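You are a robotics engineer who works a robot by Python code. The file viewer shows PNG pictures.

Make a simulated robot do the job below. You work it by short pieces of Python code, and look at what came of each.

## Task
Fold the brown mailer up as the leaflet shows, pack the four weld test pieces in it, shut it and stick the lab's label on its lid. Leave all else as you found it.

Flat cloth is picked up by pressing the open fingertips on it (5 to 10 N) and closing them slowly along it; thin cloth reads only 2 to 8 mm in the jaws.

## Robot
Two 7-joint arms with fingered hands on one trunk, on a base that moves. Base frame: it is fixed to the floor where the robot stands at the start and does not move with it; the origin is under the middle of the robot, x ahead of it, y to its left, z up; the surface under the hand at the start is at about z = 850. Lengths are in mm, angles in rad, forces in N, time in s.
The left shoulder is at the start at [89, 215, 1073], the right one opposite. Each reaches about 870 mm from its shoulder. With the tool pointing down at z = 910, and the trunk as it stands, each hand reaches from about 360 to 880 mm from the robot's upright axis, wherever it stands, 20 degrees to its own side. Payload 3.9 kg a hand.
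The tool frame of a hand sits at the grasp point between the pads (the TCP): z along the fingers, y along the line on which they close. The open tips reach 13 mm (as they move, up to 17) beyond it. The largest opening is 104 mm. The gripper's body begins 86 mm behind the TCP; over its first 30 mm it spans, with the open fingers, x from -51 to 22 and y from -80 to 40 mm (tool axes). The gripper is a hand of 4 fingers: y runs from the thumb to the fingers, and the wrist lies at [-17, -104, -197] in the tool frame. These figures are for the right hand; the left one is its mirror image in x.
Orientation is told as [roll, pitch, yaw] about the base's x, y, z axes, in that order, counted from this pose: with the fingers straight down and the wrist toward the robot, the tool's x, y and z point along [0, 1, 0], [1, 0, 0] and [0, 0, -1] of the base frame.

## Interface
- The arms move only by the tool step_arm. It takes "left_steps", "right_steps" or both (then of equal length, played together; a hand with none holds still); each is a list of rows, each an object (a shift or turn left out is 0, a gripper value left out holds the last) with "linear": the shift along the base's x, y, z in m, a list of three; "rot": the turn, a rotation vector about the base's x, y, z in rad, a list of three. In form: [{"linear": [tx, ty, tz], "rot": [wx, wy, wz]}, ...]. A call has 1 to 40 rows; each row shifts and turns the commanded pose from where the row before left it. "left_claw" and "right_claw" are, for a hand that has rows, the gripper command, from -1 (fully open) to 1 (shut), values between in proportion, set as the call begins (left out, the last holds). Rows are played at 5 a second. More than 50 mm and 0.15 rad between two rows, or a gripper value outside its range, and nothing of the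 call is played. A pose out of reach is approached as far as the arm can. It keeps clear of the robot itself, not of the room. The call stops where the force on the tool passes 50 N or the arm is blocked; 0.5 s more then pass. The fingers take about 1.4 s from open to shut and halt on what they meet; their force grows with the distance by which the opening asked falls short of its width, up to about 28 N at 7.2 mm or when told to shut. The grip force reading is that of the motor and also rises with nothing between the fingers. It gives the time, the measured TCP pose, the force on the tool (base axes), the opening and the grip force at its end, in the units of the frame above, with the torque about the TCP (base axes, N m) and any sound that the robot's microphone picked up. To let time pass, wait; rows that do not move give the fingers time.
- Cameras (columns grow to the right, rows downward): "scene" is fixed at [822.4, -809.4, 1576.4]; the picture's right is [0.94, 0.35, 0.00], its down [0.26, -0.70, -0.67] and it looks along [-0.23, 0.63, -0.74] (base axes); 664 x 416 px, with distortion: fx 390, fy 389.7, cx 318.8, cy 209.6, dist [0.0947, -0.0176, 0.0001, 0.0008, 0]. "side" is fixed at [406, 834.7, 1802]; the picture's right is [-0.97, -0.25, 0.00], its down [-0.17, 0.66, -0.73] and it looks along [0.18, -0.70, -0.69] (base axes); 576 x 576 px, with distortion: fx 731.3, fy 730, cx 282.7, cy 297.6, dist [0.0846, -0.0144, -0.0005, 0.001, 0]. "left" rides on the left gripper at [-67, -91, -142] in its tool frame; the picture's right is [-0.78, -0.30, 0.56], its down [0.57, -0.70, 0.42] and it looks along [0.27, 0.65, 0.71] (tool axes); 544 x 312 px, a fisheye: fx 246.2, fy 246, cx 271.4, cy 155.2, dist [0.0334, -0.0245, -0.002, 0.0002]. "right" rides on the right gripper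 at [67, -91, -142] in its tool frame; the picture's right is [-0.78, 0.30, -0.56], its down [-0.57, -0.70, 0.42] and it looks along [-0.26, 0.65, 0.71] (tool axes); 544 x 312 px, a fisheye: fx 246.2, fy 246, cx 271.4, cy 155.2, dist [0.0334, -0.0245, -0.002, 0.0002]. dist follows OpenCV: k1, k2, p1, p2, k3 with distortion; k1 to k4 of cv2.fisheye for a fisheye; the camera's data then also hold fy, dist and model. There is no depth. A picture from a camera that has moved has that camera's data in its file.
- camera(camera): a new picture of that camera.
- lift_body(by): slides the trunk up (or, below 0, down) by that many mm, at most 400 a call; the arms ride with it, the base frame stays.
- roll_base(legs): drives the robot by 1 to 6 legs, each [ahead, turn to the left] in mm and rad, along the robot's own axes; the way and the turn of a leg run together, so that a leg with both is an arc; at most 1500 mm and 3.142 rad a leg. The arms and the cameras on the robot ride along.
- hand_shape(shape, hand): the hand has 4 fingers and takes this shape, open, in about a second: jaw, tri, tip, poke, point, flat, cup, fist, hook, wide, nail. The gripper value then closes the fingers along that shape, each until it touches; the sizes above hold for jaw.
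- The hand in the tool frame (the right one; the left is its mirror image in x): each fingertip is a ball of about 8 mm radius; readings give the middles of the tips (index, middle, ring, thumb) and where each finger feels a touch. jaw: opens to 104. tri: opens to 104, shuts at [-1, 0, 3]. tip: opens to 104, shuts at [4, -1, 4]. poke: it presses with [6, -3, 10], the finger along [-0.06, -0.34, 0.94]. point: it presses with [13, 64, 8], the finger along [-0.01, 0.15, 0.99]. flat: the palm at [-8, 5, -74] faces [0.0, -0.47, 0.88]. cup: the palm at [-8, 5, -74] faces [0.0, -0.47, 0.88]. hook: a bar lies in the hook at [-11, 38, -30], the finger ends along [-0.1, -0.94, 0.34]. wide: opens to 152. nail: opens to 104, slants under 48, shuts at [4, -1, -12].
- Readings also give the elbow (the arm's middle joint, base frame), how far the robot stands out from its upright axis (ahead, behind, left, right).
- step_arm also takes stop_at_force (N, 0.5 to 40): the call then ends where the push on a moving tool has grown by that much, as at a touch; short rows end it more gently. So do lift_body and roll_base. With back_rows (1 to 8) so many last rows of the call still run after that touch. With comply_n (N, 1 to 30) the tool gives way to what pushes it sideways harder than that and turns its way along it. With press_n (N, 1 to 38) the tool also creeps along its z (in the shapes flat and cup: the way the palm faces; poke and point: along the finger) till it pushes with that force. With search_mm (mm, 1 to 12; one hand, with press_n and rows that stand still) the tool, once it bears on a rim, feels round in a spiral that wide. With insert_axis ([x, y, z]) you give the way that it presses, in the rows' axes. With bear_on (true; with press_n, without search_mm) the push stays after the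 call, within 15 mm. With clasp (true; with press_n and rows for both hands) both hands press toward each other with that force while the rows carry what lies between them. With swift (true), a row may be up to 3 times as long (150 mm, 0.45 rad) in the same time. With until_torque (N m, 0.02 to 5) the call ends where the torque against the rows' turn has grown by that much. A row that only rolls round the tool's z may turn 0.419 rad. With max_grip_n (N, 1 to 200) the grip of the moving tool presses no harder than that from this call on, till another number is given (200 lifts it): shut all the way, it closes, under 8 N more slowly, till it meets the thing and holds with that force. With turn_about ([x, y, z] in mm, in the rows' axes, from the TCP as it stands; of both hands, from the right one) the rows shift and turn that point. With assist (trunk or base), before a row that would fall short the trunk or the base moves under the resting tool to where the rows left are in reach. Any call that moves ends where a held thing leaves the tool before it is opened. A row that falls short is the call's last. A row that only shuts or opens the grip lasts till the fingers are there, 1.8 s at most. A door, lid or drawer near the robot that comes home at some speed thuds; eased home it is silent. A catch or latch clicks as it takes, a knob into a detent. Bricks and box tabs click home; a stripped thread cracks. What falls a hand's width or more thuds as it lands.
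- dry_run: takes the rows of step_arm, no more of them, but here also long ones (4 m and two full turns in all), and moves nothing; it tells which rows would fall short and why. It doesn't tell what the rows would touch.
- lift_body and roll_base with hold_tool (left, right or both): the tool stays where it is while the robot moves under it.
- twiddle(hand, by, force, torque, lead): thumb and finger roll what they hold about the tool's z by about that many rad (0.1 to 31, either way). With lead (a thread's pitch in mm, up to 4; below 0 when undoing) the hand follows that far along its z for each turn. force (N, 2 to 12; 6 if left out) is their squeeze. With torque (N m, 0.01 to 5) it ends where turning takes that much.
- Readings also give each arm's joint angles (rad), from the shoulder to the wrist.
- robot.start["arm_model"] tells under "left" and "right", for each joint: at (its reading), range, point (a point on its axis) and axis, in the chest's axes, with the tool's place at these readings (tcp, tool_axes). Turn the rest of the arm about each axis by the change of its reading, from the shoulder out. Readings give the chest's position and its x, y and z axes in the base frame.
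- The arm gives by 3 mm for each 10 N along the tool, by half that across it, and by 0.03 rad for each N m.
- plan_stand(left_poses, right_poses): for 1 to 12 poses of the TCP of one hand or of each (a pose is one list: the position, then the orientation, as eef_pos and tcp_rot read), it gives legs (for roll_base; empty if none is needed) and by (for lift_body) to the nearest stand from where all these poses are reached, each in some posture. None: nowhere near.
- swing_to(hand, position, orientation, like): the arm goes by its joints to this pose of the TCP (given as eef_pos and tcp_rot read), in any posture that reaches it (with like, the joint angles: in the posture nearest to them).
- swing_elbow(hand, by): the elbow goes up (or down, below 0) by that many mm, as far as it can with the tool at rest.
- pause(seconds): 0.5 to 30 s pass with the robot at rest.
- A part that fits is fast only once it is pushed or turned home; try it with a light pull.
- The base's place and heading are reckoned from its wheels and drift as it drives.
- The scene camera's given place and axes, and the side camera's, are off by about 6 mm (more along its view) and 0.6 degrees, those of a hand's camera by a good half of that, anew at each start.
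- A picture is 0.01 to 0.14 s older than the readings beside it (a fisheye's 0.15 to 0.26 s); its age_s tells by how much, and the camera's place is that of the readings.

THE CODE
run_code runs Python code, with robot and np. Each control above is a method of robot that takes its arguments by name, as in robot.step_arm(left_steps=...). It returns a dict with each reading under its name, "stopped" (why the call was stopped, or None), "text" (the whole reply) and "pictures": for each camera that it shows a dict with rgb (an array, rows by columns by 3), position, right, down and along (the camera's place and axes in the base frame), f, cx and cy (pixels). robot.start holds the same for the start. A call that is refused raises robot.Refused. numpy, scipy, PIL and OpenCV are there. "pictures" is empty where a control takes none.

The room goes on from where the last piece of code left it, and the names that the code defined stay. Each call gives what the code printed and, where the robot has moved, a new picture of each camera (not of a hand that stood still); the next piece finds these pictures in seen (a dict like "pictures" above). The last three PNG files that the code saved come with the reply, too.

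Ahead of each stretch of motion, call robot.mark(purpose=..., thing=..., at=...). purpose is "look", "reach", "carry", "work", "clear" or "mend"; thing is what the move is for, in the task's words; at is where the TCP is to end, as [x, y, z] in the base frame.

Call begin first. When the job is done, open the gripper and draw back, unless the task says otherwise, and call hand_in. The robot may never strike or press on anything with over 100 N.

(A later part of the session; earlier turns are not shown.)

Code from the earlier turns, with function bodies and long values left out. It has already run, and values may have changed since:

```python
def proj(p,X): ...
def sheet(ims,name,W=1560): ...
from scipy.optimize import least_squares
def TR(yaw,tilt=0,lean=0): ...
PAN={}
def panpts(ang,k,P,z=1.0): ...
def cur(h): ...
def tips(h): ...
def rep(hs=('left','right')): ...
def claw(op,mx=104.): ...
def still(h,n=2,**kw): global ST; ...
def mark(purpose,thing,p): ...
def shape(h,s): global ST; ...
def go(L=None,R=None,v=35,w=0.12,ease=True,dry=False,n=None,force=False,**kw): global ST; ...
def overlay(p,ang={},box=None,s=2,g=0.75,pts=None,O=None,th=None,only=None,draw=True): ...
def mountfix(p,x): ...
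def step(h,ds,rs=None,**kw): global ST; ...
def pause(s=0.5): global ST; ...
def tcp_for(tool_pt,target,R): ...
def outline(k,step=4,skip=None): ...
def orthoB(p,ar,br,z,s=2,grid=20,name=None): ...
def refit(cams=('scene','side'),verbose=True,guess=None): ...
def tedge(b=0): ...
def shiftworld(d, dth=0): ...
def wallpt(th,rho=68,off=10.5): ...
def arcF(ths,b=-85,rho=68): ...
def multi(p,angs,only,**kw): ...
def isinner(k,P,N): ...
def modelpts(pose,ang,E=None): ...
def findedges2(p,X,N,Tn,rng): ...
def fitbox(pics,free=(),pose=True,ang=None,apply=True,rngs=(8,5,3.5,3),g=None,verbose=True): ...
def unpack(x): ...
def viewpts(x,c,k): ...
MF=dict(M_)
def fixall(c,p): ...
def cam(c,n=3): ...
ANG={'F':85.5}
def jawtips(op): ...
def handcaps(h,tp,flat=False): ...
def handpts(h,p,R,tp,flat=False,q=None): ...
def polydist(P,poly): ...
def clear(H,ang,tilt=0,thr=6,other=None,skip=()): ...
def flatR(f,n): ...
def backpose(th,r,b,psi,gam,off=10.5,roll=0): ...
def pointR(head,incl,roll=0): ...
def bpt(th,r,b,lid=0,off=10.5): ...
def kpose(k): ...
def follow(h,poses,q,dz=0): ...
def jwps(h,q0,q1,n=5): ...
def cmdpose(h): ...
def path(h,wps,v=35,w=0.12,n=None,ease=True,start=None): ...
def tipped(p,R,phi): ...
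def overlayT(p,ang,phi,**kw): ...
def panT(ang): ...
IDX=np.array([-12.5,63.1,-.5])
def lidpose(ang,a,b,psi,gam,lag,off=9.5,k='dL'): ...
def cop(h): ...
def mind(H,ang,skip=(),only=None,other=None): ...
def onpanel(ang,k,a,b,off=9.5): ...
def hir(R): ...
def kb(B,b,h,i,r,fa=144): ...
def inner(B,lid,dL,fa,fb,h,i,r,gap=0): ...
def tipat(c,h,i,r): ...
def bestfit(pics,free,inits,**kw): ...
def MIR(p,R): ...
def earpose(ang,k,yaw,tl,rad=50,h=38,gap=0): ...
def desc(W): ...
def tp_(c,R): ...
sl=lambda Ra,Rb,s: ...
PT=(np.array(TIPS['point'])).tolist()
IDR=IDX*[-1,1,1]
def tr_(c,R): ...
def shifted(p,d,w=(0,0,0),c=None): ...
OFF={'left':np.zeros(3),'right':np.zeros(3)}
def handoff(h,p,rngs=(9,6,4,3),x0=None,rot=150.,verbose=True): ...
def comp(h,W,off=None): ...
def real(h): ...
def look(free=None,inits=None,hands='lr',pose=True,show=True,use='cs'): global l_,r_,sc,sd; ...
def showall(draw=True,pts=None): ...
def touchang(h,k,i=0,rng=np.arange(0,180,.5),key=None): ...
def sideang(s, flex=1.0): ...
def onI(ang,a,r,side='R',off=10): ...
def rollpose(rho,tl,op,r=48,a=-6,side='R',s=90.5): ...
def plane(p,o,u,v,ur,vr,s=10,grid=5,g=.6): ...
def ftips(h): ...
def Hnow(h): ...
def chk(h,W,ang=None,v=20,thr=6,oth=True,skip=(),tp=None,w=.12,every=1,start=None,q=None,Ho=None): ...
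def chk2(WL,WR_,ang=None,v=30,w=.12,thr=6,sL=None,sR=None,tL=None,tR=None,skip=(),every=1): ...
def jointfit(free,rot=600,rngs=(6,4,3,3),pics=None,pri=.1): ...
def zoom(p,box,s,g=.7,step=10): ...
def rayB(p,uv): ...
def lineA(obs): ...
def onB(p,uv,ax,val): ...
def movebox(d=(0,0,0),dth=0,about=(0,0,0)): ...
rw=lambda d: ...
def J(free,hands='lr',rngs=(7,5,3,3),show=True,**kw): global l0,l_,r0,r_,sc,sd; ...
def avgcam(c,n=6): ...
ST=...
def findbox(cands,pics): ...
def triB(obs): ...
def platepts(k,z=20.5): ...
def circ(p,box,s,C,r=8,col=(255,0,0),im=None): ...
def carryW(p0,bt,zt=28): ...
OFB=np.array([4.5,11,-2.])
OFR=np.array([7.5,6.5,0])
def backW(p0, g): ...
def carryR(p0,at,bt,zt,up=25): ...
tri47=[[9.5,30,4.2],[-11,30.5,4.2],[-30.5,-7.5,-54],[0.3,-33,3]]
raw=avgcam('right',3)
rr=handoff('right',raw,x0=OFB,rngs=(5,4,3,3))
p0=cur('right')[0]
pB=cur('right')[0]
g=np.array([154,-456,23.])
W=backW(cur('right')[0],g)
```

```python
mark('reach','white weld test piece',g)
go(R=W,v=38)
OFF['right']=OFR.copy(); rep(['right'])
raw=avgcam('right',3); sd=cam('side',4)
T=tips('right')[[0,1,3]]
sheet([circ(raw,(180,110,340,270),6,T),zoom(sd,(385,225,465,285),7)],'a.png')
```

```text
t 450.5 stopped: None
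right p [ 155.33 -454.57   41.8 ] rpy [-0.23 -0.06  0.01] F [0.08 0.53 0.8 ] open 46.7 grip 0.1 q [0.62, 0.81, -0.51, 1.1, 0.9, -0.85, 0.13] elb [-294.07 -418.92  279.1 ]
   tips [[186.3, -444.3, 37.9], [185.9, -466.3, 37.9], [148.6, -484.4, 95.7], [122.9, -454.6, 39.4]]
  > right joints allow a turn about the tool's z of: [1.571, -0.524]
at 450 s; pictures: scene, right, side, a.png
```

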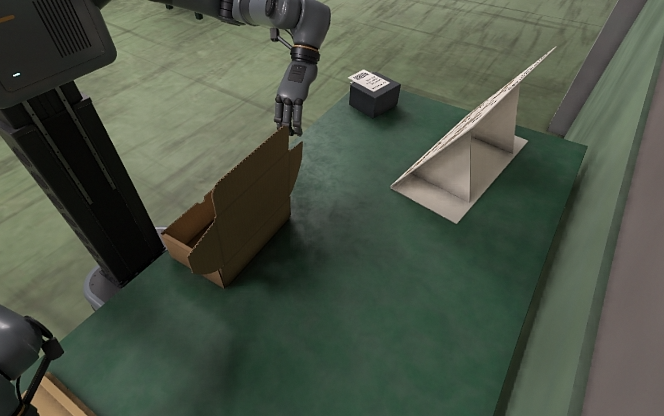

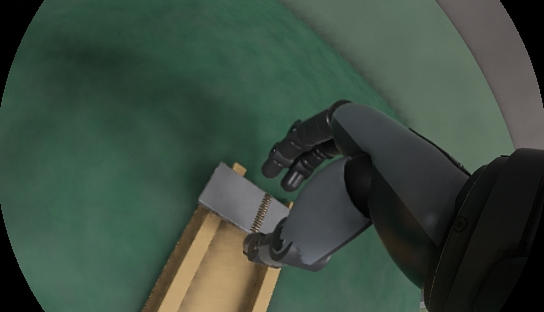

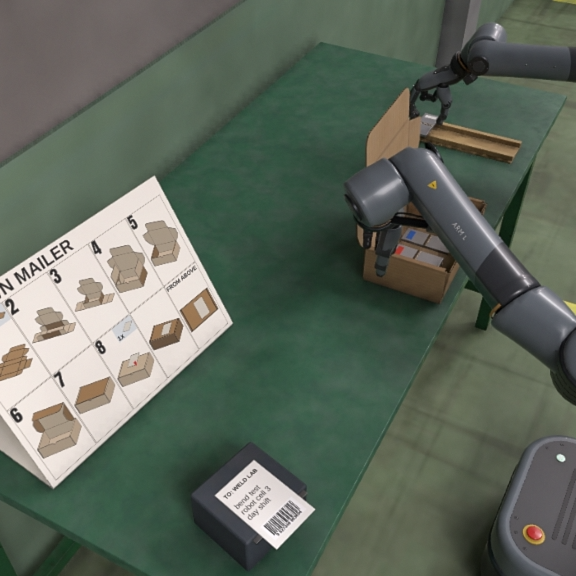

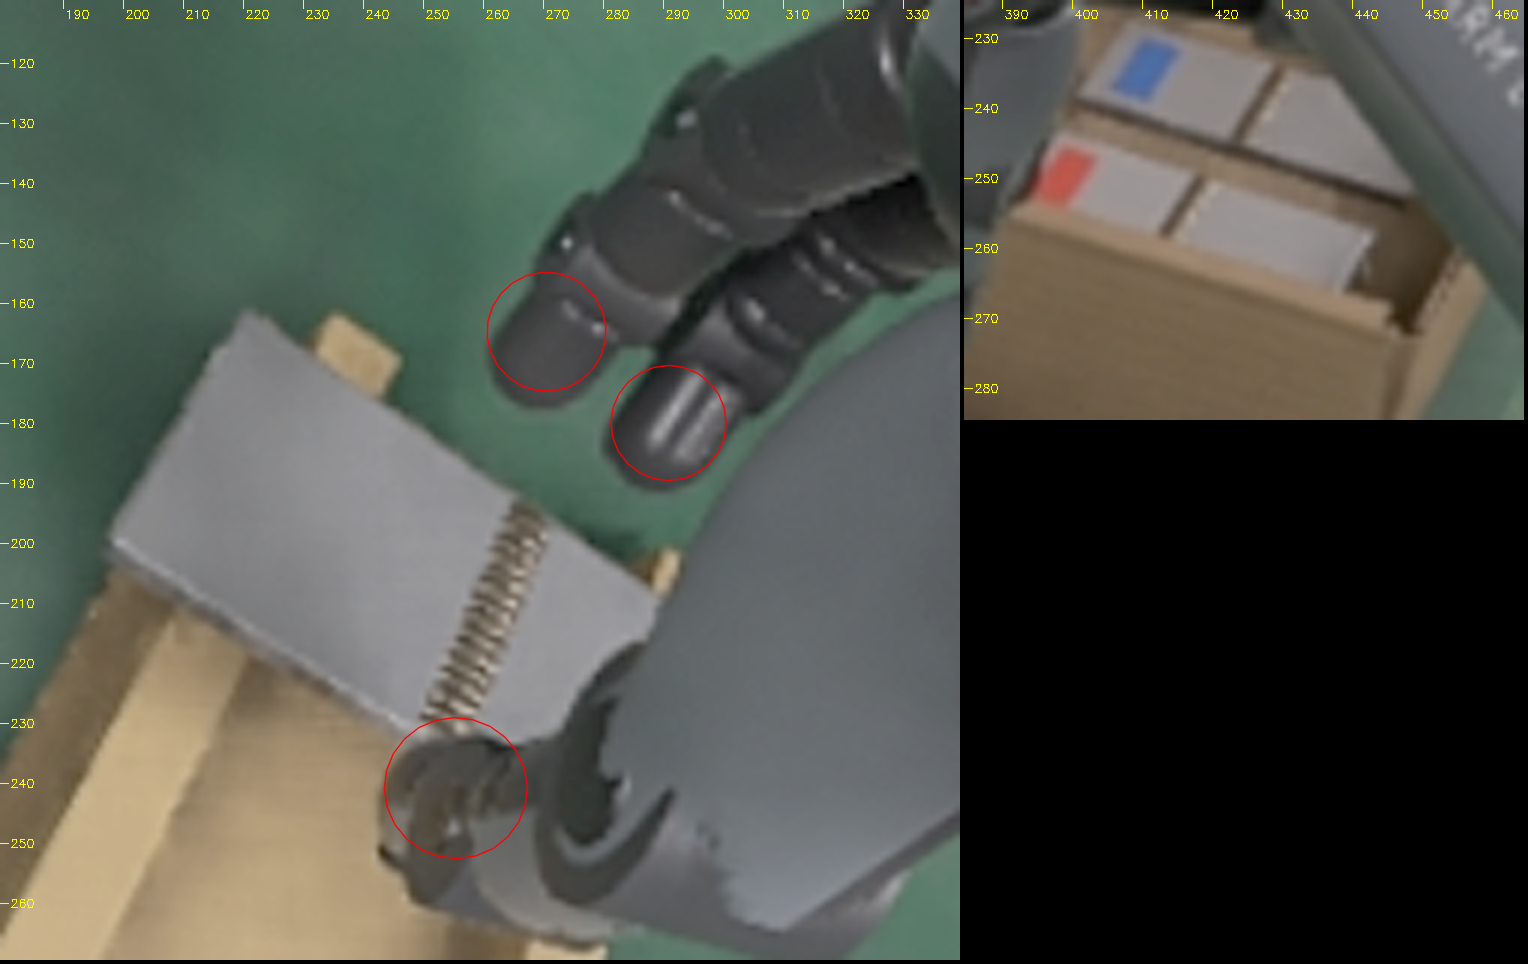

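```python
P=np.array([onB(raw,u,2,22.5) for u in [(198.3,199),(220.5,161),(247,231),(288,207.5),(253,229),(268,194)]]); print(P.round(1))
ca=P[:4,0].mean()-0.5
g=np.array([ca,-456.,22.5]); print(g)
assert abs(ca-154)<6
go(R=[(np.array([g[0],g[1],35]),TR(0)),(g,TR(0))],v=6,stop_at_force=3)
rep(['right'])
if ST['stopped'] is None:
    mark('work','white weld test piece',g)
    still('right',1,right_claw=1.0,max_grip_n=18)
    rep(['right'])
raw=avgcam('right',3); T=tips('right')[[0,1,3]]
sheet([circ(raw,(180,110,340,270),5,T)],'a.png')
```

```text
[[ 134.6 -409.8   22.5]
 [ 172.1 -410.1   22.5]
 [ 133.4 -453.1   22.5]
 [ 171.7 -480.4   22.5]
 [ 137.4 -457.    22.5]
 [ 171.9 -458.1   22.5]]
[ 152.45 -456.     22.5 ]
t 452.0 stopped: None
right p [ 152.18 -457.43   23.3 ] rpy [ 0.23  0.11 -0.1 ] F [-0.23 -0.36 -0.2 ] open 46.5 grip 0.0 q [0.62, 0.79, -0.51, 1.06, 0.91, -0.82, 0.1] elb [-293.63 -414.52  274.8 ]
   tips [[183.2, -447.2, 19.4], [182.8, -469.2, 19.2], [145.5, -487.6, 77.0], [120.4, -458.3, 19.8]]
  > right_touch: [[10.3, 24.0, 4.6], -, -, -]
  > right joints allow a turn about the tool's z of: [1.571, -0.524]
t 453.3 stopped: None
right p [ 151.71 -456.72   22.2 ] rpy [ 0.23  0.11 -0.1 ] F [-0.03  0.61 -0.2 ] open 35.2 grip 17.9 q [0.62, 0.79, -0.51, 1.06, 0.91, -0.81, 0.1] elb [-293.44 -415.4   275.1 ]
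   tips [[176.7, -447.7, 18.3], [177.1, -468.7, 19.4], [145.1, -487.4, 80.7], [125.9, -457.1, 19.0]]
  > left_mean force: [0.13, -0.06, -0.07]
  > right_mean force: [0.31, 0.18, 0.1]
  > right_touch: [[9.2, 19.8, 3.8], [-10.3, 20.3, 3.3], -, [0.0, -20.2, 2.7]]
  > right joints allow a turn about the tool's z of: [1.571, -0.524]
at 453 s; pictures: scene, right, side, a.png
```

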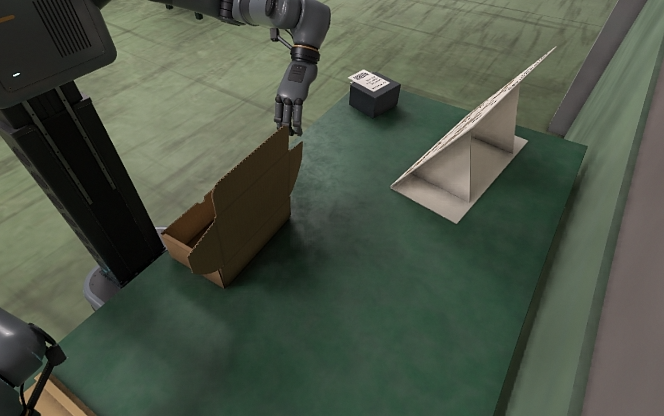

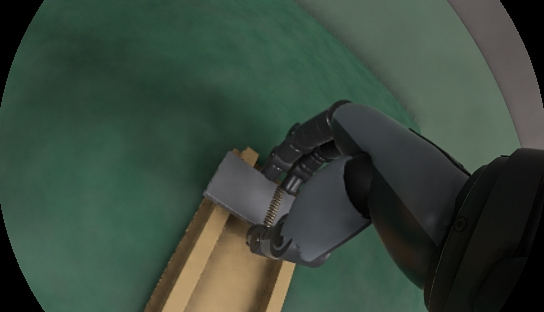

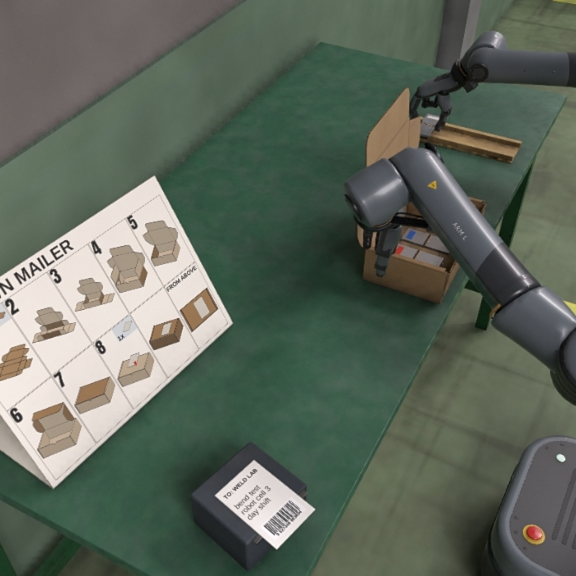

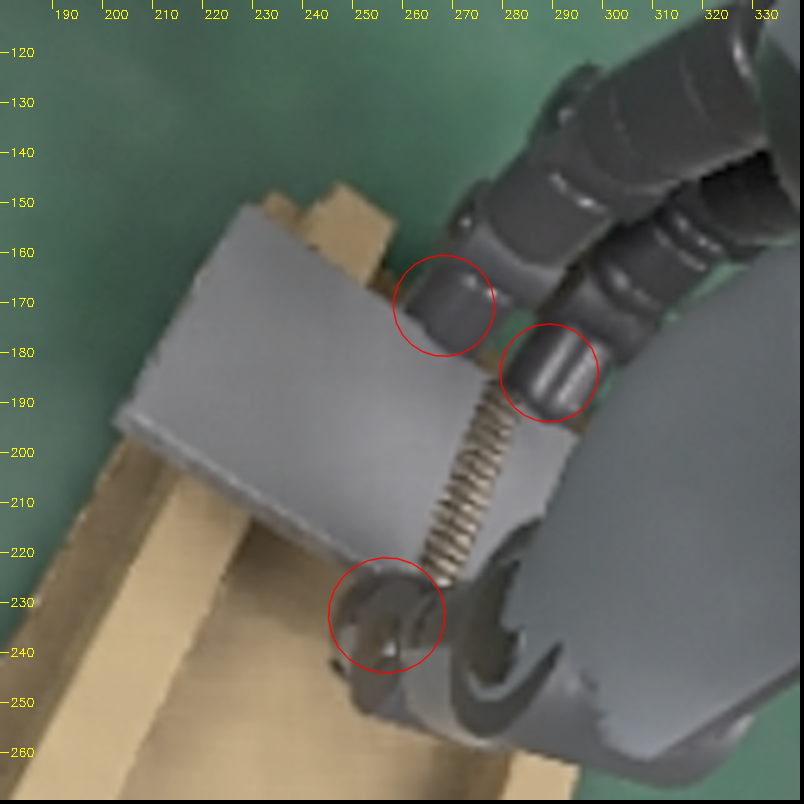

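```python
W=carryR(cur('right')[0],1,-47.5,33,up=28); W[1]=(np.array([92,-395,104.]),TR(18)); W[2]=(np.array([-8,-245,127.]),TR(60))
q=chk('right',[(p+OFB,R) for p,R in W],v=35,thr=15,every=3)
mark('carry','white weld test piece',np.array([1,-47,21.]))
go(R=W,v=35)
OFF['right']=OFB.copy(); rep(['right'])
raw=avgcam('right',3)
sheet([zoom(raw,(170,90,330,270),5.5)],'a.png')
```

```text
0 [ 159. -450.   22.] e 0.0 [ 0.64  0.76 -0.52  1.03  0.89 -0.81  0.11] {'middle/table': 10.4, 'index/table': 9.3, 'thumb/table': 9.5}
3 [ 143. -431.   71.] e 0.0 [ 0.57  0.87 -0.48  1.28  0.95 -0.92  0.1 ] {}
6 [  83. -369.  106.] e 0.0 [ 0.42  1.   -0.41  1.66  1.1  -1.01 -0.03] {}
9 [  28. -308.  120.] e 0.0 [ 0.32  1.07 -0.37  1.89  1.26 -1.06 -0.22] {}
12 [  -3. -240.  125.] e 0.0 [ 0.37  1.04 -0.42  1.98  1.37 -1.14 -0.41] {}
15 [  -0. -150.  124.] e 0.0 [ 0.58  0.87 -0.58  1.9   1.41 -1.25 -0.58] {}
18 [  5. -58. 113.] e 0.0 [ 0.75  0.65 -0.73  1.74  1.41 -1.3  -0.7 ] {}
21 [  6. -36.  41.] e 0.0 [ 0.71  0.55 -0.82  1.6   1.33 -1.19 -0.78] {'thumb1/TR': 11.2, 'thumb1/IR': 11.2}
22 [  6. -36.  31.] e 0.0 [ 0.7   0.54 -0.83  1.58  1.32 -1.17 -0.79] {'thumb1/TR': 11.8, 'thumb1/IR': 11.1}
t 458.1 stopped: None
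right p [  0.66 -47.65  33.2 ] rpy [-0.06  0.11 90.31] F [ 0.15  0.24 -2.3 ] open 33.9 grip 18.1 q [0.69, 0.59, -0.83, 1.62, 1.34, -1.18, -0.8] elb [-269.34 -356.85  245.4 ]
   tips [[-8.6, -22.7, 29.2], [11.3, -22.7, 29.2], [30.5, -51.8, 97.4], [2.0, -73.4, 30.2]]
  > right_touch: [[8.7, 19.6, 3.4], [-12.0, 20.1, 3.6], -, [-1.3, -20.1, 3.4]]
  > right joints allow a turn about the tool's z of: [2.618, -2.443]
at 458 s; pictures: scene, right, side, a.png
```

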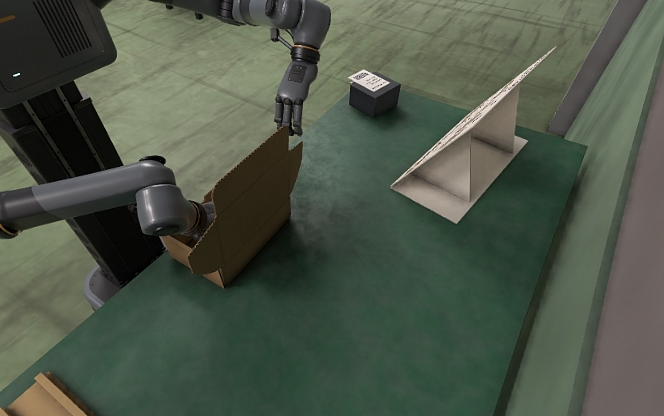

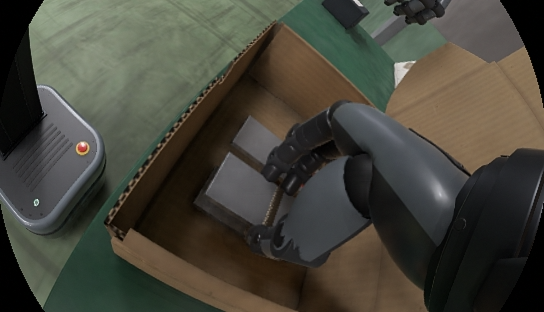

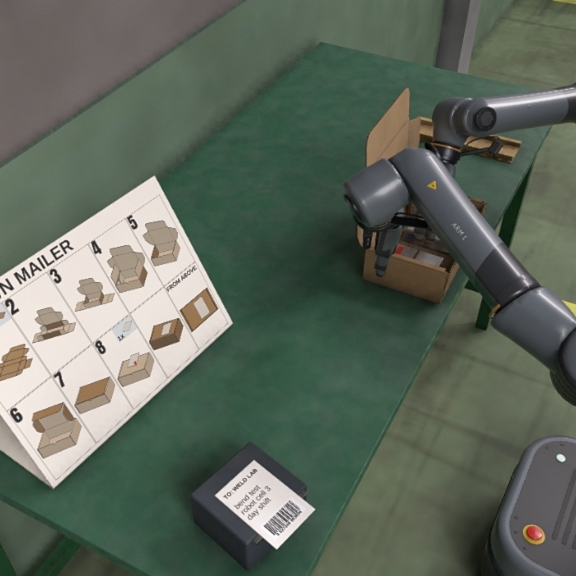

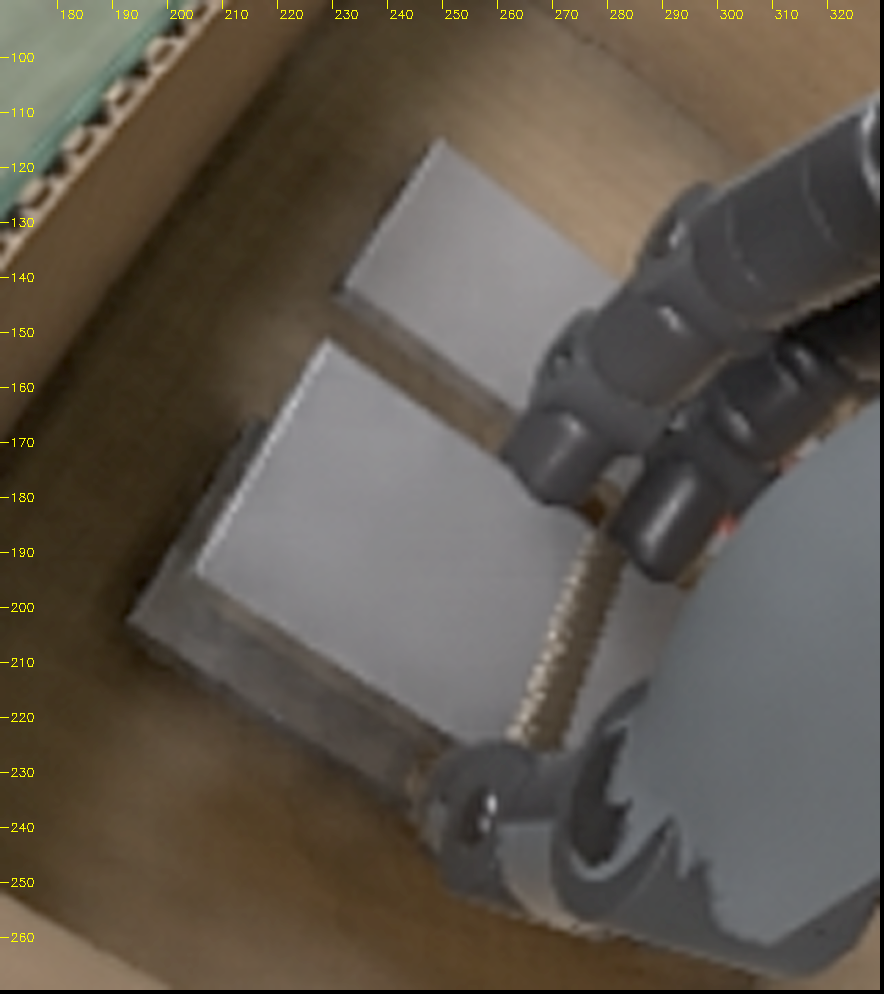

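```python
Y=np.array([onB(raw,u,2,10) for u in [(193,202),(216,165.5)]]); Rr=np.array([onB(raw,u,2,32) for u in [(205.5,193),(229,151.5)]]); print(Y,Rr)
d=(Y-Rr).mean(0); d[2]=-17; d[:2]=np.clip(d[:2],-4,4); print(d)
p0=cur('right')[0]
go(R=[(p0+d*[1,1,.4],TR(90)),(p0+d,TR(90))],v=4,stop_at_force=2.5)
rep(['right'])
assert ST['stopped'] and cur('right')[0][2]<25
mark('clear','white weld test piece',cur('right')[0]+[0,0,70])
still('right',1,right_claw=claw(46))
rep(['right'])
raw=avgcam('right',3); sd=cam('side',4)
sheet([zoom(raw,(170,90,330,270),4.5)],'a.png')
```

```text
[[-47.   -67.99  10.  ]
 [-45.92 -31.07  10.  ]] [[-45.6  -67.08  32.  ]
 [-45.85 -28.73  32.  ]]
[ -0.73  -1.62 -17.  ]
t 460.3 stopped: stopped in row 7 (right hand): the force on the tool changed by as much as was asked; the commanded pose now lies on the row's line, as far along as the tool got
right p [ -0.1  -47.93  19.1 ] rpy [-0.11  0.23 89.85] F [ 0.42 -0.52 -0.8 ] open 33.9 grip 17.9 q [0.68, 0.58, -0.84, 1.6, 1.33, -1.15, -0.81] elb [-272.04 -356.74  246.1 ]
   tips [[-9.1, -22.9, 15.1], [10.8, -23.1, 15.0], [29.7, -52.1, 83.4], [1.0, -73.6, 16.1]]
  > right_touch: [[9.1, 19.5, 3.5], [-11.8, 19.5, 3.7], -, [-0.9, -19.4, 3.7]]
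  > right joints allow a turn about the tool's z of: [2.443, -2.443]
  > stopped in row 7 (right hand): the force on the tool changed by as much as was asked; the commanded pose now lies on the row's line, as far along as the tool got
t 461.7 stopped: None
right p [  0.09 -47.88  19.  ] rpy [-0.11  0.23 89.85] F [-0.11 -0.43  0.3 ] open 45.8 grip 0.1 q [0.68, 0.57, -0.84, 1.6, 1.33, -1.15, -0.81] elb [-272.04 -356.74  246.1 ]
   tips [[-10.2, -16.9, 15.0], [10.4, -17.3, 14.1], [30.2, -54.5, 74.3], [-0.6, -79.5, 16.0]]
  > left_mean force: [-0.19, 0.28, 0.12]
  > right_mean force: [-0.02, 0.08, -0.55]
  > right joints allow a turn about the tool's z of: [2.443, -2.443]
at 462 s; pictures: scene, right, side, a.png
```

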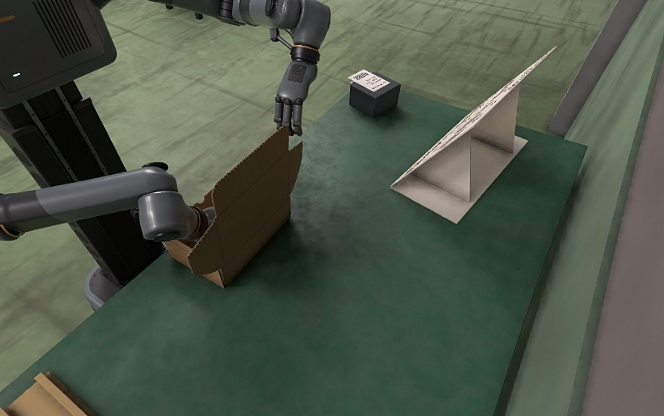

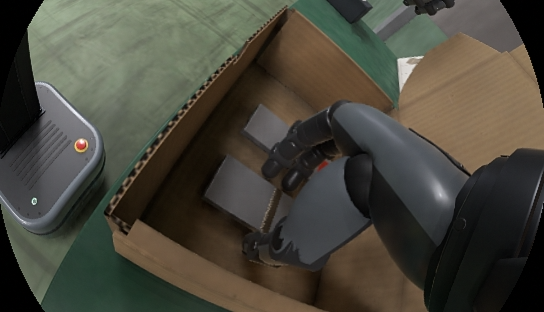

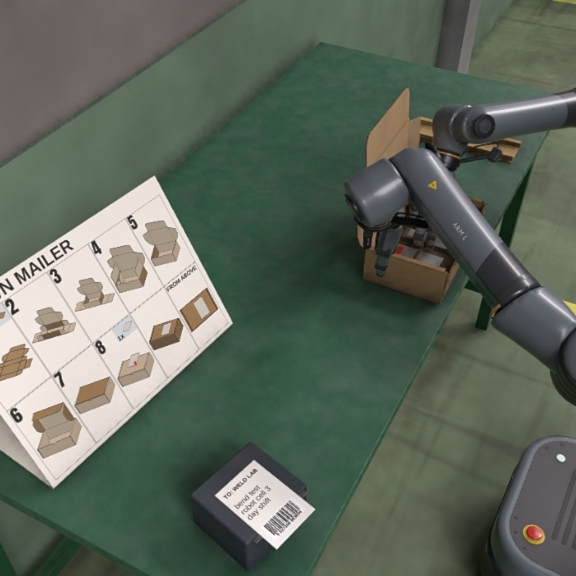

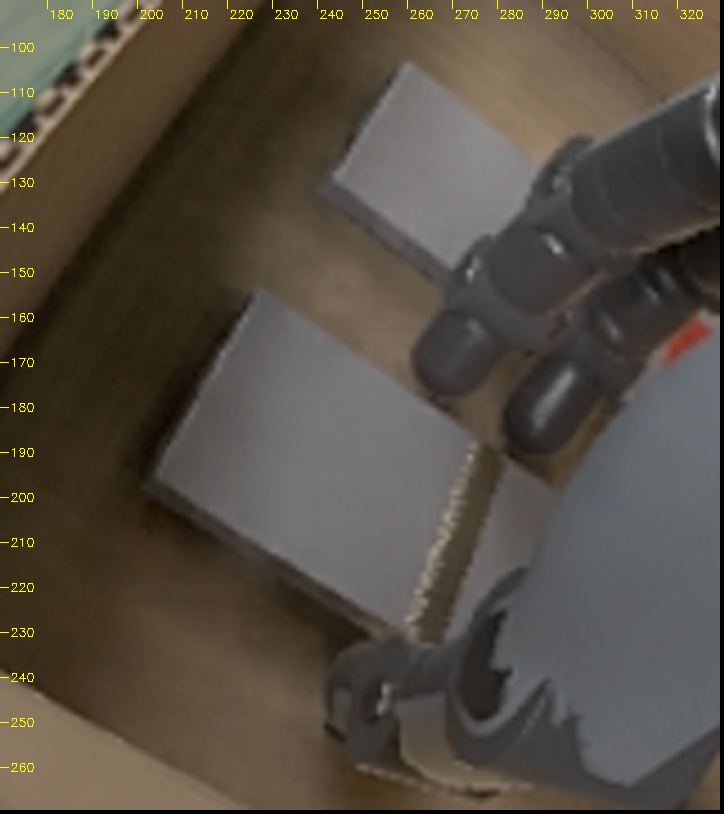

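```python
for k in ('B','lid','tuck','dL','dR','F','IL','TL','SL'): print(k,PAN[k])
print(IDX,IDR,PT)
sd=cam('side',6); l0=avgcam('left',3)
TL=tips('left')
sheet([zoom(sd,(10,280,230,480),5,step=50)],'a.png')
sheet([circ(l0,(180,110,380,290),4,TL),circ(cam('left',3),(180,110,380,290),3.5,TL)],'b.png')
```

```text
B ('base', (76.5, 0), (0, -1, 0), [(76.5, 117), (154.5, 117), (154.5, -117), (76.5, -117)])
lid ('B', (154.5, 0), (0, -1, 0), [(154.5, 109.5), (303.5, 109.5), (303.5, -109.5), (154.5, -109.5)])
tuck ('lid', (303.5, 0), (0, -1, 0), [(303.5, 105), (355, 105), (369, 99), (375, 85), (375, -85), (369, -99), (355, -105), (303.5, -105)])
dL ('lid', (0, 109.5), (1, 0, 0), [(157, 109.5), (161, 126), (172, 142), (190, 157.5), (220, 177.5), (272, 177.5), (296, 109.5)])
dR ('lid', (0, -109.5), (-1, 0, 0), [(157, -109.5), (161, -126), (172, -142), (190, -157.5), (220, -177.5), (272, -177.5), (296, -109.5)])
F ('base', (-76.5, 0), (0, 1, 0), [(-76.5, 117), (-154, 117), (-154, 10), (-147, 7), (-144, 0), (-147, -7), (-154, -10), (-154, -117), (-76.5, -117)])
IL ('TL', (0, 205.5), (1, 0, 0), [(-74, 205.5), (-70.5, 280), (-55, 280), (-53, 283), (-28, 283), (-26, 280), (26, 280), (28, 283), (53, 283), (55, 280), (70.5, 280), (74, 205.5)])
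TL ('SL', (0, 198), (1, 0, 0), [(-74, 198), (-74, 205.5), (74, 205.5), (74, 198)])
SL ('base', (0, 119.5), (1, 0, 0), [(-77.3, 119.5), (-77.3, 198), (77.3, 198), (77.3, 119.5)])
[-12.5  63.1  -0.5] [12.5 63.1 -0.5] [[12.5, 63.1, -0.5], [-11.1, -6.9, -56.2], [-29.8, -9.7, -60.9], [18.4, 30.1, -25.3]]
at 462 s; pictures: a.png, b.png
```

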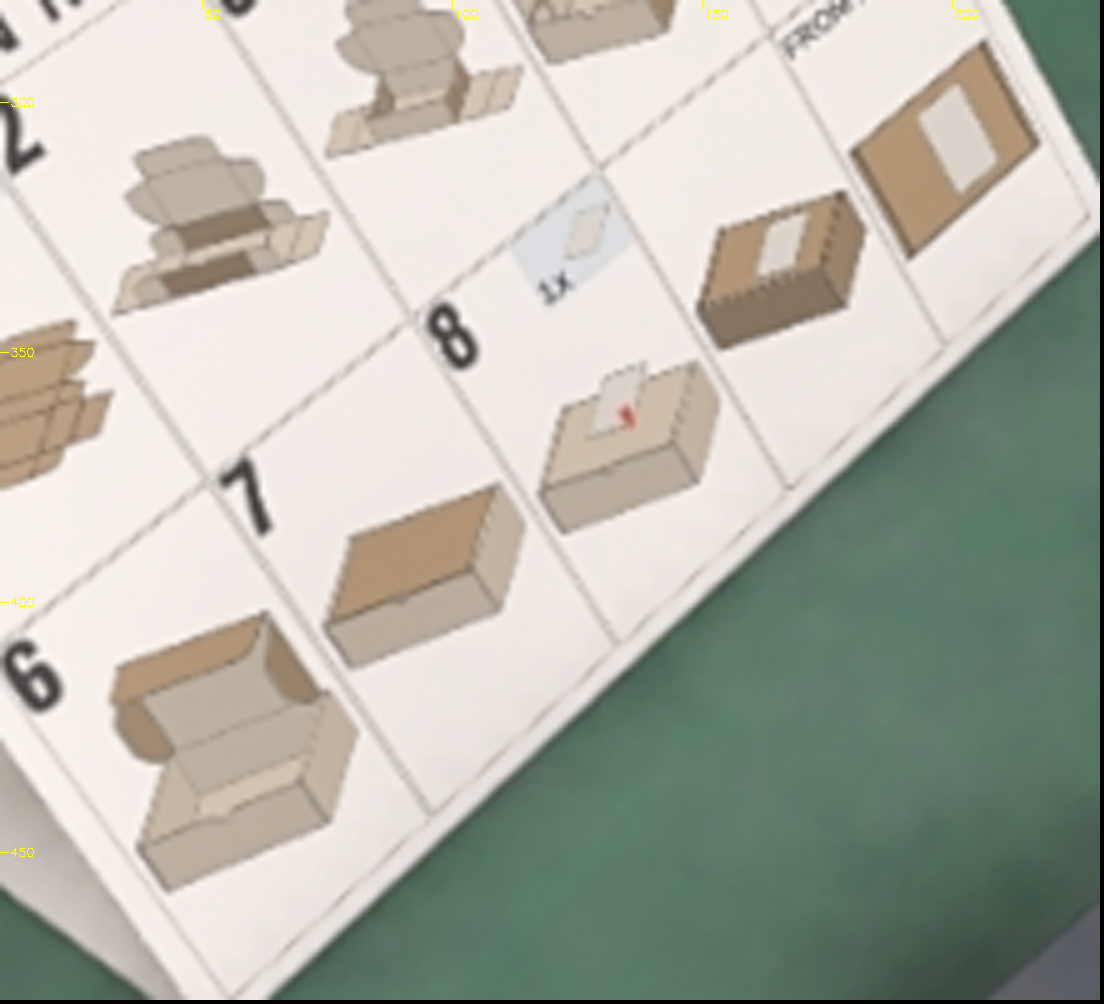

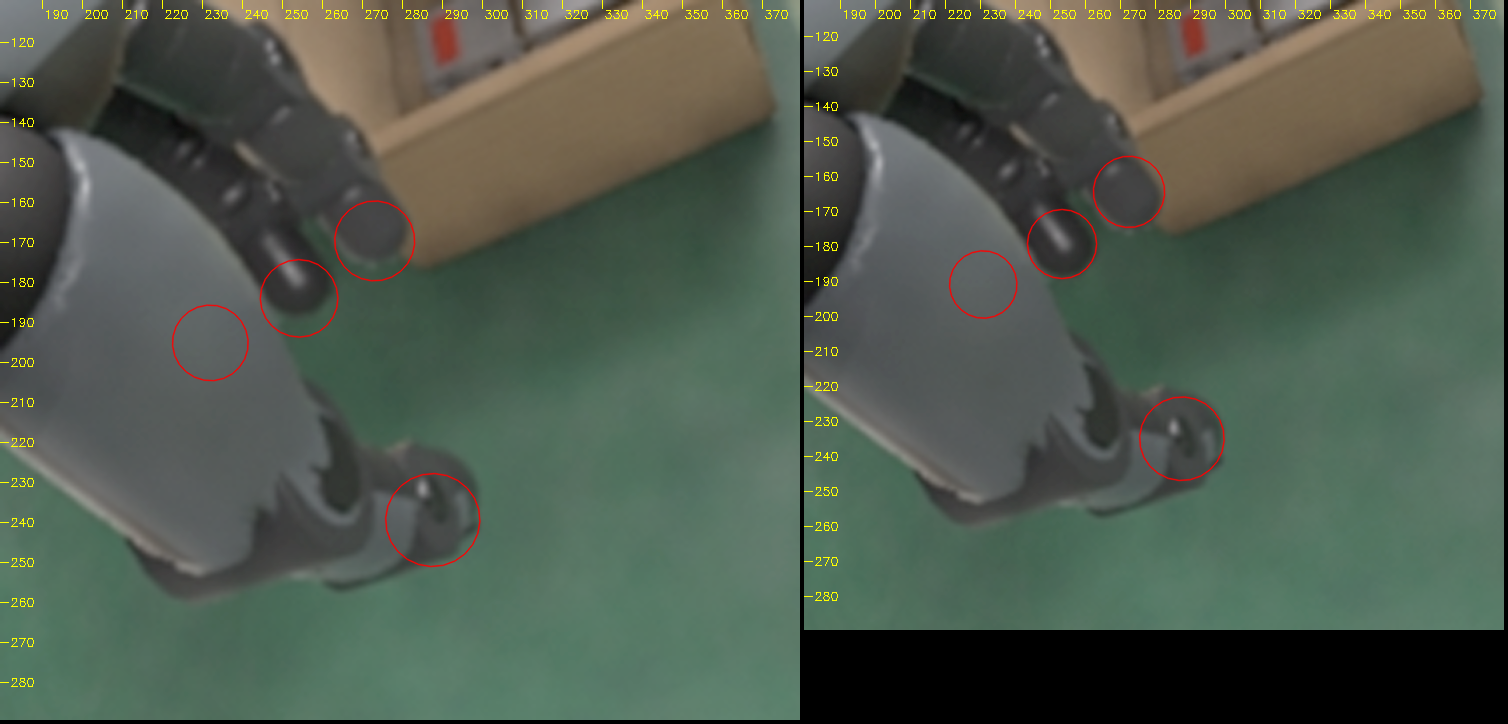

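```python
print(MF['right'].round(4), MF['left'].round(4))
# keep the fitted turn of the right camera, but put its shift so that the fingertips are seen where they are
rawp=avgcam('right',1); tcpw=np.array(ST['right_eef_pos'])
f=lambda t: np.r_[proj(mountfix(rawp,np.r_[t,MF['right'][3:]]),tcpw[None])[0]-proj(rawp,tcpw[None])[0]-[0,1.],t[2]*.5]
t=least_squares(f,np.zeros(3)).x; MF['right']=np.r_[t,MF['right'][3:]]; print(MF['right'].round(4))
print([(j['range']) for j in robot.start['arm_model']['left']['joints']] if 'joints' in robot.start['arm_model']['left'] else robot.start['arm_model']['left'])
def flapfinger(k,ang,th,r=54,x=98,off=9.):
    s=1 if k=='dL' else -1
    return onpanel({**ang,k:th},k,154.5+x,s*(109.5+r),off)
for th in (0,45,90,131): print(th,flapfinger('dL',ANG,th).round(1))
print(panpts(ANG,'tuck',[(303.5,0),(350,0),(375,0)]))
TRI=lambda op:[[9.3,op/2+7,4],[-11,op/2+7.5,4.2],[-30.5,-7.5,-56],[0.3,-op/2-9,3]]
def solve(h,p,R,dz,q=None,n=10):
    p0,R0_=real(h); P=path(h,[(p,R)],25,.1,start=(p0+[0,0,dz],R0_)); F=follow(h,P,ST[h+'_joint angles'] if q is None else q,dz); return F[-1]
for dz in (0,80,130,180):
    for nm,h,(p,R) in [('holdR','right',(np.array([102,-20,276.]),TR(0,0))),('holdL','left',(np.array([102,20,276.]),TR(0,0))),('f0','left',tp_(flapfinger('dL',ANG,0,off=20),TR(-65,0))),('f131','left',tp_(flapfinger('dL',ANG,131),TR(-45,0)))]:
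        q,e,pts=solve(h,p,R,dz); print(dz,nm,round(e,1),q.round(2),pts[3].round(0))
```

```text
[-3.11 -6.21  2.62  0.    0.   -0.  ] [ 0.74  4.56  3.39 -0.    0.   -0.01]
[ 0.77 -1.3   0.    0.    0.   -0.  ]
{'at': [1.91375, 0.69848, -1.22627, 1.28404, -1.75685, 1.50936, -2.13908], 'range': [[-1.15192, 2.96706], [-0.40143, 2.56563], [-2.56563, 2.56563], [0.03491, 2.51327], [-2.86234, 2.86234], [-2.00713, 2.00713], [-3.00197, 3.00197]], 'point': [[69.9, 153.7, 0.1], [89.2, 215.1, 26.3], [164.5, 239.3, 61.9], [347.0, 267.3, 150.0], [420.8, 191.6, 190.3], [487.4, -36.4, 222.7], [520.6, -36.4, 178.8]], 'axis': [[0.0, -0.9554, -0.2954], [-0.3364, -0.2782, 0.8997], [-0.8679, -0.2792, -0.4109], [0.4401, -0.0486, -0.8966], [-0.4664, 0.8409, -0.2745], [0.6727, 0.5387, 0.5073], [-0.602, -0.0002, 0.7985]], 'slides': [False, False, False, False, False, False, False], 'tcp': [591.9, -53.2, 26.2], 'tool_axes': [[-0.0005, 1.0, -0.0002], [1.0, 0.0005, 0.0002], [0.0002, -0.0002, -1.0]]}
0 [103.7 163.5 175.3]
45 [ 62.7 154.8 178.8]
90 [ 39.9 119.5 180.7]
131 [ 46.6  81.6 180.2]
[[ 98.09   0.   226.95]
 [102.47   0.   273.24]
 [104.83   0.   298.13]]
0 holdR 0.0 [ 1.02  0.34 -0.71  1.66  0.46 -1.7   0.96] [-197. -273.  303.]
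0 holdL 0.0 [ 0.97  0.54 -0.72  1.79  0.55 -1.7   1.03] [-184.  289.  311.]
0 f0 0.0 [ 0.63  0.91 -0.35  1.59  1.46 -1.36 -0.64] [-266.  407.  302.]
0 f131 0.0 [ 0.39  0.93 -0.39  2.16  1.02 -1.28  0.12] [-319.  423.  269.]
80 holdR 0.0 [ 0.86  0.29 -0.75  1.62  0.31 -1.58  0.94] [-225. -269.  337.]
80 holdL 0.0 [ 0.8   0.47 -0.74  1.75  0.38 -1.59  1.  ] [-212.  284.  342.]
80 f0 0.0 [ 0.56  0.84 -0.4   1.5   1.4  -1.25 -0.74] [-275.  396.  355.]
80 f131 0.0 [ 0.28  0.83 -0.47  2.07  0.88 -1.16  0.03] [-343.  407.  315.]
130 holdR 0.0 [ 0.77  0.25 -0.77  1.56  0.22 -1.48  0.92] [-243. -264.  364.]
130 holdL 0.0 [ 0.71  0.42 -0.75  1.7   0.28 -1.5   0.97] [-232.  277.  365.]
130 f0 0.0 [ 0.54  0.78 -0.44  1.41  1.37 -1.18 -0.82] [-277.  384.  390.]
130 f131 0.0 [ 0.23  0.77 -0.51  1.98  0.81 -1.07 -0.03] [-355.  395.  347.]
180 holdR 0.0 [ 0.69  0.21 -0.78  1.49  0.14 -1.38  0.91] [-261. -257.  395.]
180 holdL 0.0 [ 0.62  0.37 -0.75  1.62  0.18 -1.4   0.95] [-251.  267.  393.]
180 f0 0.0 [ 0.53  0.72 -0.47  1.29  1.36 -1.11 -0.92] [-275.  369.  427.]
180 f131 0.0 [ 0.2   0.7  -0.54  1.87  0.76 -0.99 -0.1 ] [-364.  381.  382.]
at 462 s; pictures: none, as the robot has not moved
```

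```python
HOLD=np.array([102.,-15,275]); pr=real('right')[0]
WRr=[(pr+[0,0,70],TR(90)),(np.array([0,-38,170.]),TR(70)),(np.array([15,-25,285.]),TR(25)),(np.array([55,-18,332.]),TR(6)),(np.array([98,-15,330.]),TR(0))]
c0=flapfinger('dL',ANG,8,off=22)
WLl=[tp_(np.array([40,210,178.]),TR(-72)),tp_(np.array([100,208,178.]),TR(-68)),tp_(c0+[2,18,0],TR(-65)),tp_(c0,TR(-65))]
chk2(WLl,WRr,v=30,thr=14,tL=PT,every=2)
print('fold')
def flapW(k,ths,r=54,x=98,y0=65,y1=45,ang=None,off=9.):
    s=1 if k=='dL' else -1; f=tp_ if k=='dL' else tr_
    return [f(flapfinger(k,ang or ANG,t,r,x,off),TR(-s*np.interp(t,[0,70,131],[y0,y0-8,y1]))) for t in ths]
HR=handpts('right',HOLD,TR(0),TRI(2),q=solve('right',HOLD,TR(0),0)[2])
for t in (11,30,60,90,110,131,138):
    p,R=flapW('dL',[t])[0]; q,e,pts=solve('left',p,R,0)
    print(t,p.round(0),q.round(2),clear(handpts('left',p,R,PT,q=pts),{**ANG,'dL':t},thr=16,other=HR))
```

```text
0 L [  6. 240. 173.] 0.0 {} R [  5. -37.  17.] 0.0 {'middle/table': 3.1, 'index/table': 4.0, 'thumb/table': 4.5, 'middle/base': 1.1, 'index/base': 2.0, 'thumb/base': 2.5, 'thumb1/eFR': 13.4, 'thumb1/TR': 10.1, 'thumb/IR': 12.0, 'thumb1/IR': 6.5}
2 L [ 10. 248. 174.] 0.0 {} R [  5. -37.  42.] 0.0 {'thumb/TR': 12.3, 'thumb1/TR': 6.8, 'thumb/IR': 12.3, 'thumb1/IR': 6.8}
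4 L [ 18. 264. 176.] 0.0 {} R [  5. -37.  92.] 0.0 {}
6 L [ 28. 273. 177.] 0.0 {} R [  1. -38. 143.] 0.0 {}
8 L [ 41. 274. 178.] 0.0 {} R [  0. -38. 184.] 0.0 {}
10 L [ 58. 273. 178.] 0.0 {} R [  2. -35. 216.] 0.0 {}
12 L [ 76. 273. 178.] 0.0 {} R [  6. -31. 244.] 0.0 {}
14 L [ 87. 271. 178.] 0.0 {} R [ 12. -27. 271.] 0.0 {}
16 L [ 94. 260. 176.] 0.0 {} R [ 22. -23. 303.] 0.0 {}
18 L [ 96. 243. 174.] 0.0 {} R [ 51. -19. 331.] 0.0 {}
20 L [ 94. 231. 174.] 0.0 {'index/dL': 12.5, 'thumb/dL': 10.6} R [ 90. -15. 331.] 0.0 {}
21 L [ 94. 229. 174.] 0.0 {'index/dL': 11.5, 'thumb/dL': 8.5} R [ 98. -15. 330.] 0.0 {}
[ 0.61  0.93 -0.34  1.62  1.46 -1.36 -0.63] [ 1.18  0.43 -0.76  1.67  0.64 -1.74  1.04]
fold
11 [ 77. 227. 176.] [ 0.55  0.96 -0.31  1.71  1.46 -1.34 -0.57] {'thumb/dL': 7.7, 'index/dL': -3.8, 'index1/dL': 11.8}
30 [ 56. 223. 177.] [ 0.47  0.99 -0.28  1.83  1.44 -1.32 -0.49] {'thumb/dL': 10.2, 'index/dL': -0.5, 'index1/dL': 13.9}
60 [ 29. 205. 179.] [ 0.38  1.02 -0.26  1.98  1.37 -1.28 -0.34] {'index/dL': 0.0}
90 [ 12. 177. 180.] [ 0.35  1.01 -0.29  2.1   1.25 -1.26 -0.14] {'index/dL': -0.0}
110 [  8. 156. 180.] [ 0.36  0.97 -0.33  2.15  1.14 -1.26 -0.  ] {'index/dL': 0.0}
131 [ 11. 135. 180.] [ 0.39  0.93 -0.39  2.16  1.02 -1.28  0.12] {'index/dL': -0.0}
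138 [ 15. 130. 179.] [ 0.41  0.91 -0.41  2.15  1.01 -1.28  0.13] {'index/dL': -0.0}
at 462 s; pictures: none, as the robot has not moved
```

```python
OFF['left']=np.array([2.,3,-2]); OFF['right']=np.array([6.,8,-1])
mark('reach','mailer lid and left dust flap',WLl[-1][0])
shape('left','point')
WLl[-1]=tp_(c0+[4,0,0],TR(-65))
go(L=comp('left',WLl),R=comp('right',WRr),v=30)
rep()
J(['B','lid','tuck','dL','dR','F'])
```

```text
t 468.0 stopped: None
left p [ 96.81 226.06 176.1 ] rpy [  0.23   0.23 -65.08] F [ 0.84 -0.53  0.1 ] open 95.8 grip 0.0 q [0.63, 0.92, -0.34, 1.61, 1.45, -1.36, -0.63] elb [-270.15  407.77  300.4 ]
   tips [[111.7, 163.9, 175.5], [104.1, 237.1, 232.5], [119.3, 248.1, 238.0], [92.1, 190.9, 202.1]]
right p [ 92.42 -24.97 331.  ] rpy [ 0.17 -0.11  0.3 ] F [1.06 0.75 0.7 ] open 45.8 grip 0.0 q [1.17, 0.47, -0.75, 1.72, 0.66, -1.74, 1.04] elb [-180.62 -293.95  356.6 ]
   tips [[123.4, -14.4, 327.2], [123.1, -35.0, 326.2], [84.6, -54.9, 385.8], [60.8, -24.5, 327.8]]
  > left joints allow a turn about the tool's z of: [2.443, -3.316]
  > right joints allow a turn about the tool's z of: [1.745, -2.269]
pose [ 2.8  -1.03] 0.16 {'B': 86.6, 'lid': -2.1, 'tuck': 0.6, 'dL': 10.6, 'dR': -1.7, 'F': 85.6} L [-0.32 -0.66 -0.85] [-0.01  0.13 -0.02] R [ 3.43  4.18 -5.59] [-0.05  0.02  0.02] {'sc': 101, 'sd': 327, 'left': 284, 'right': 184}
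at 468 s; pictures: scene, right, left, side, a.png
```

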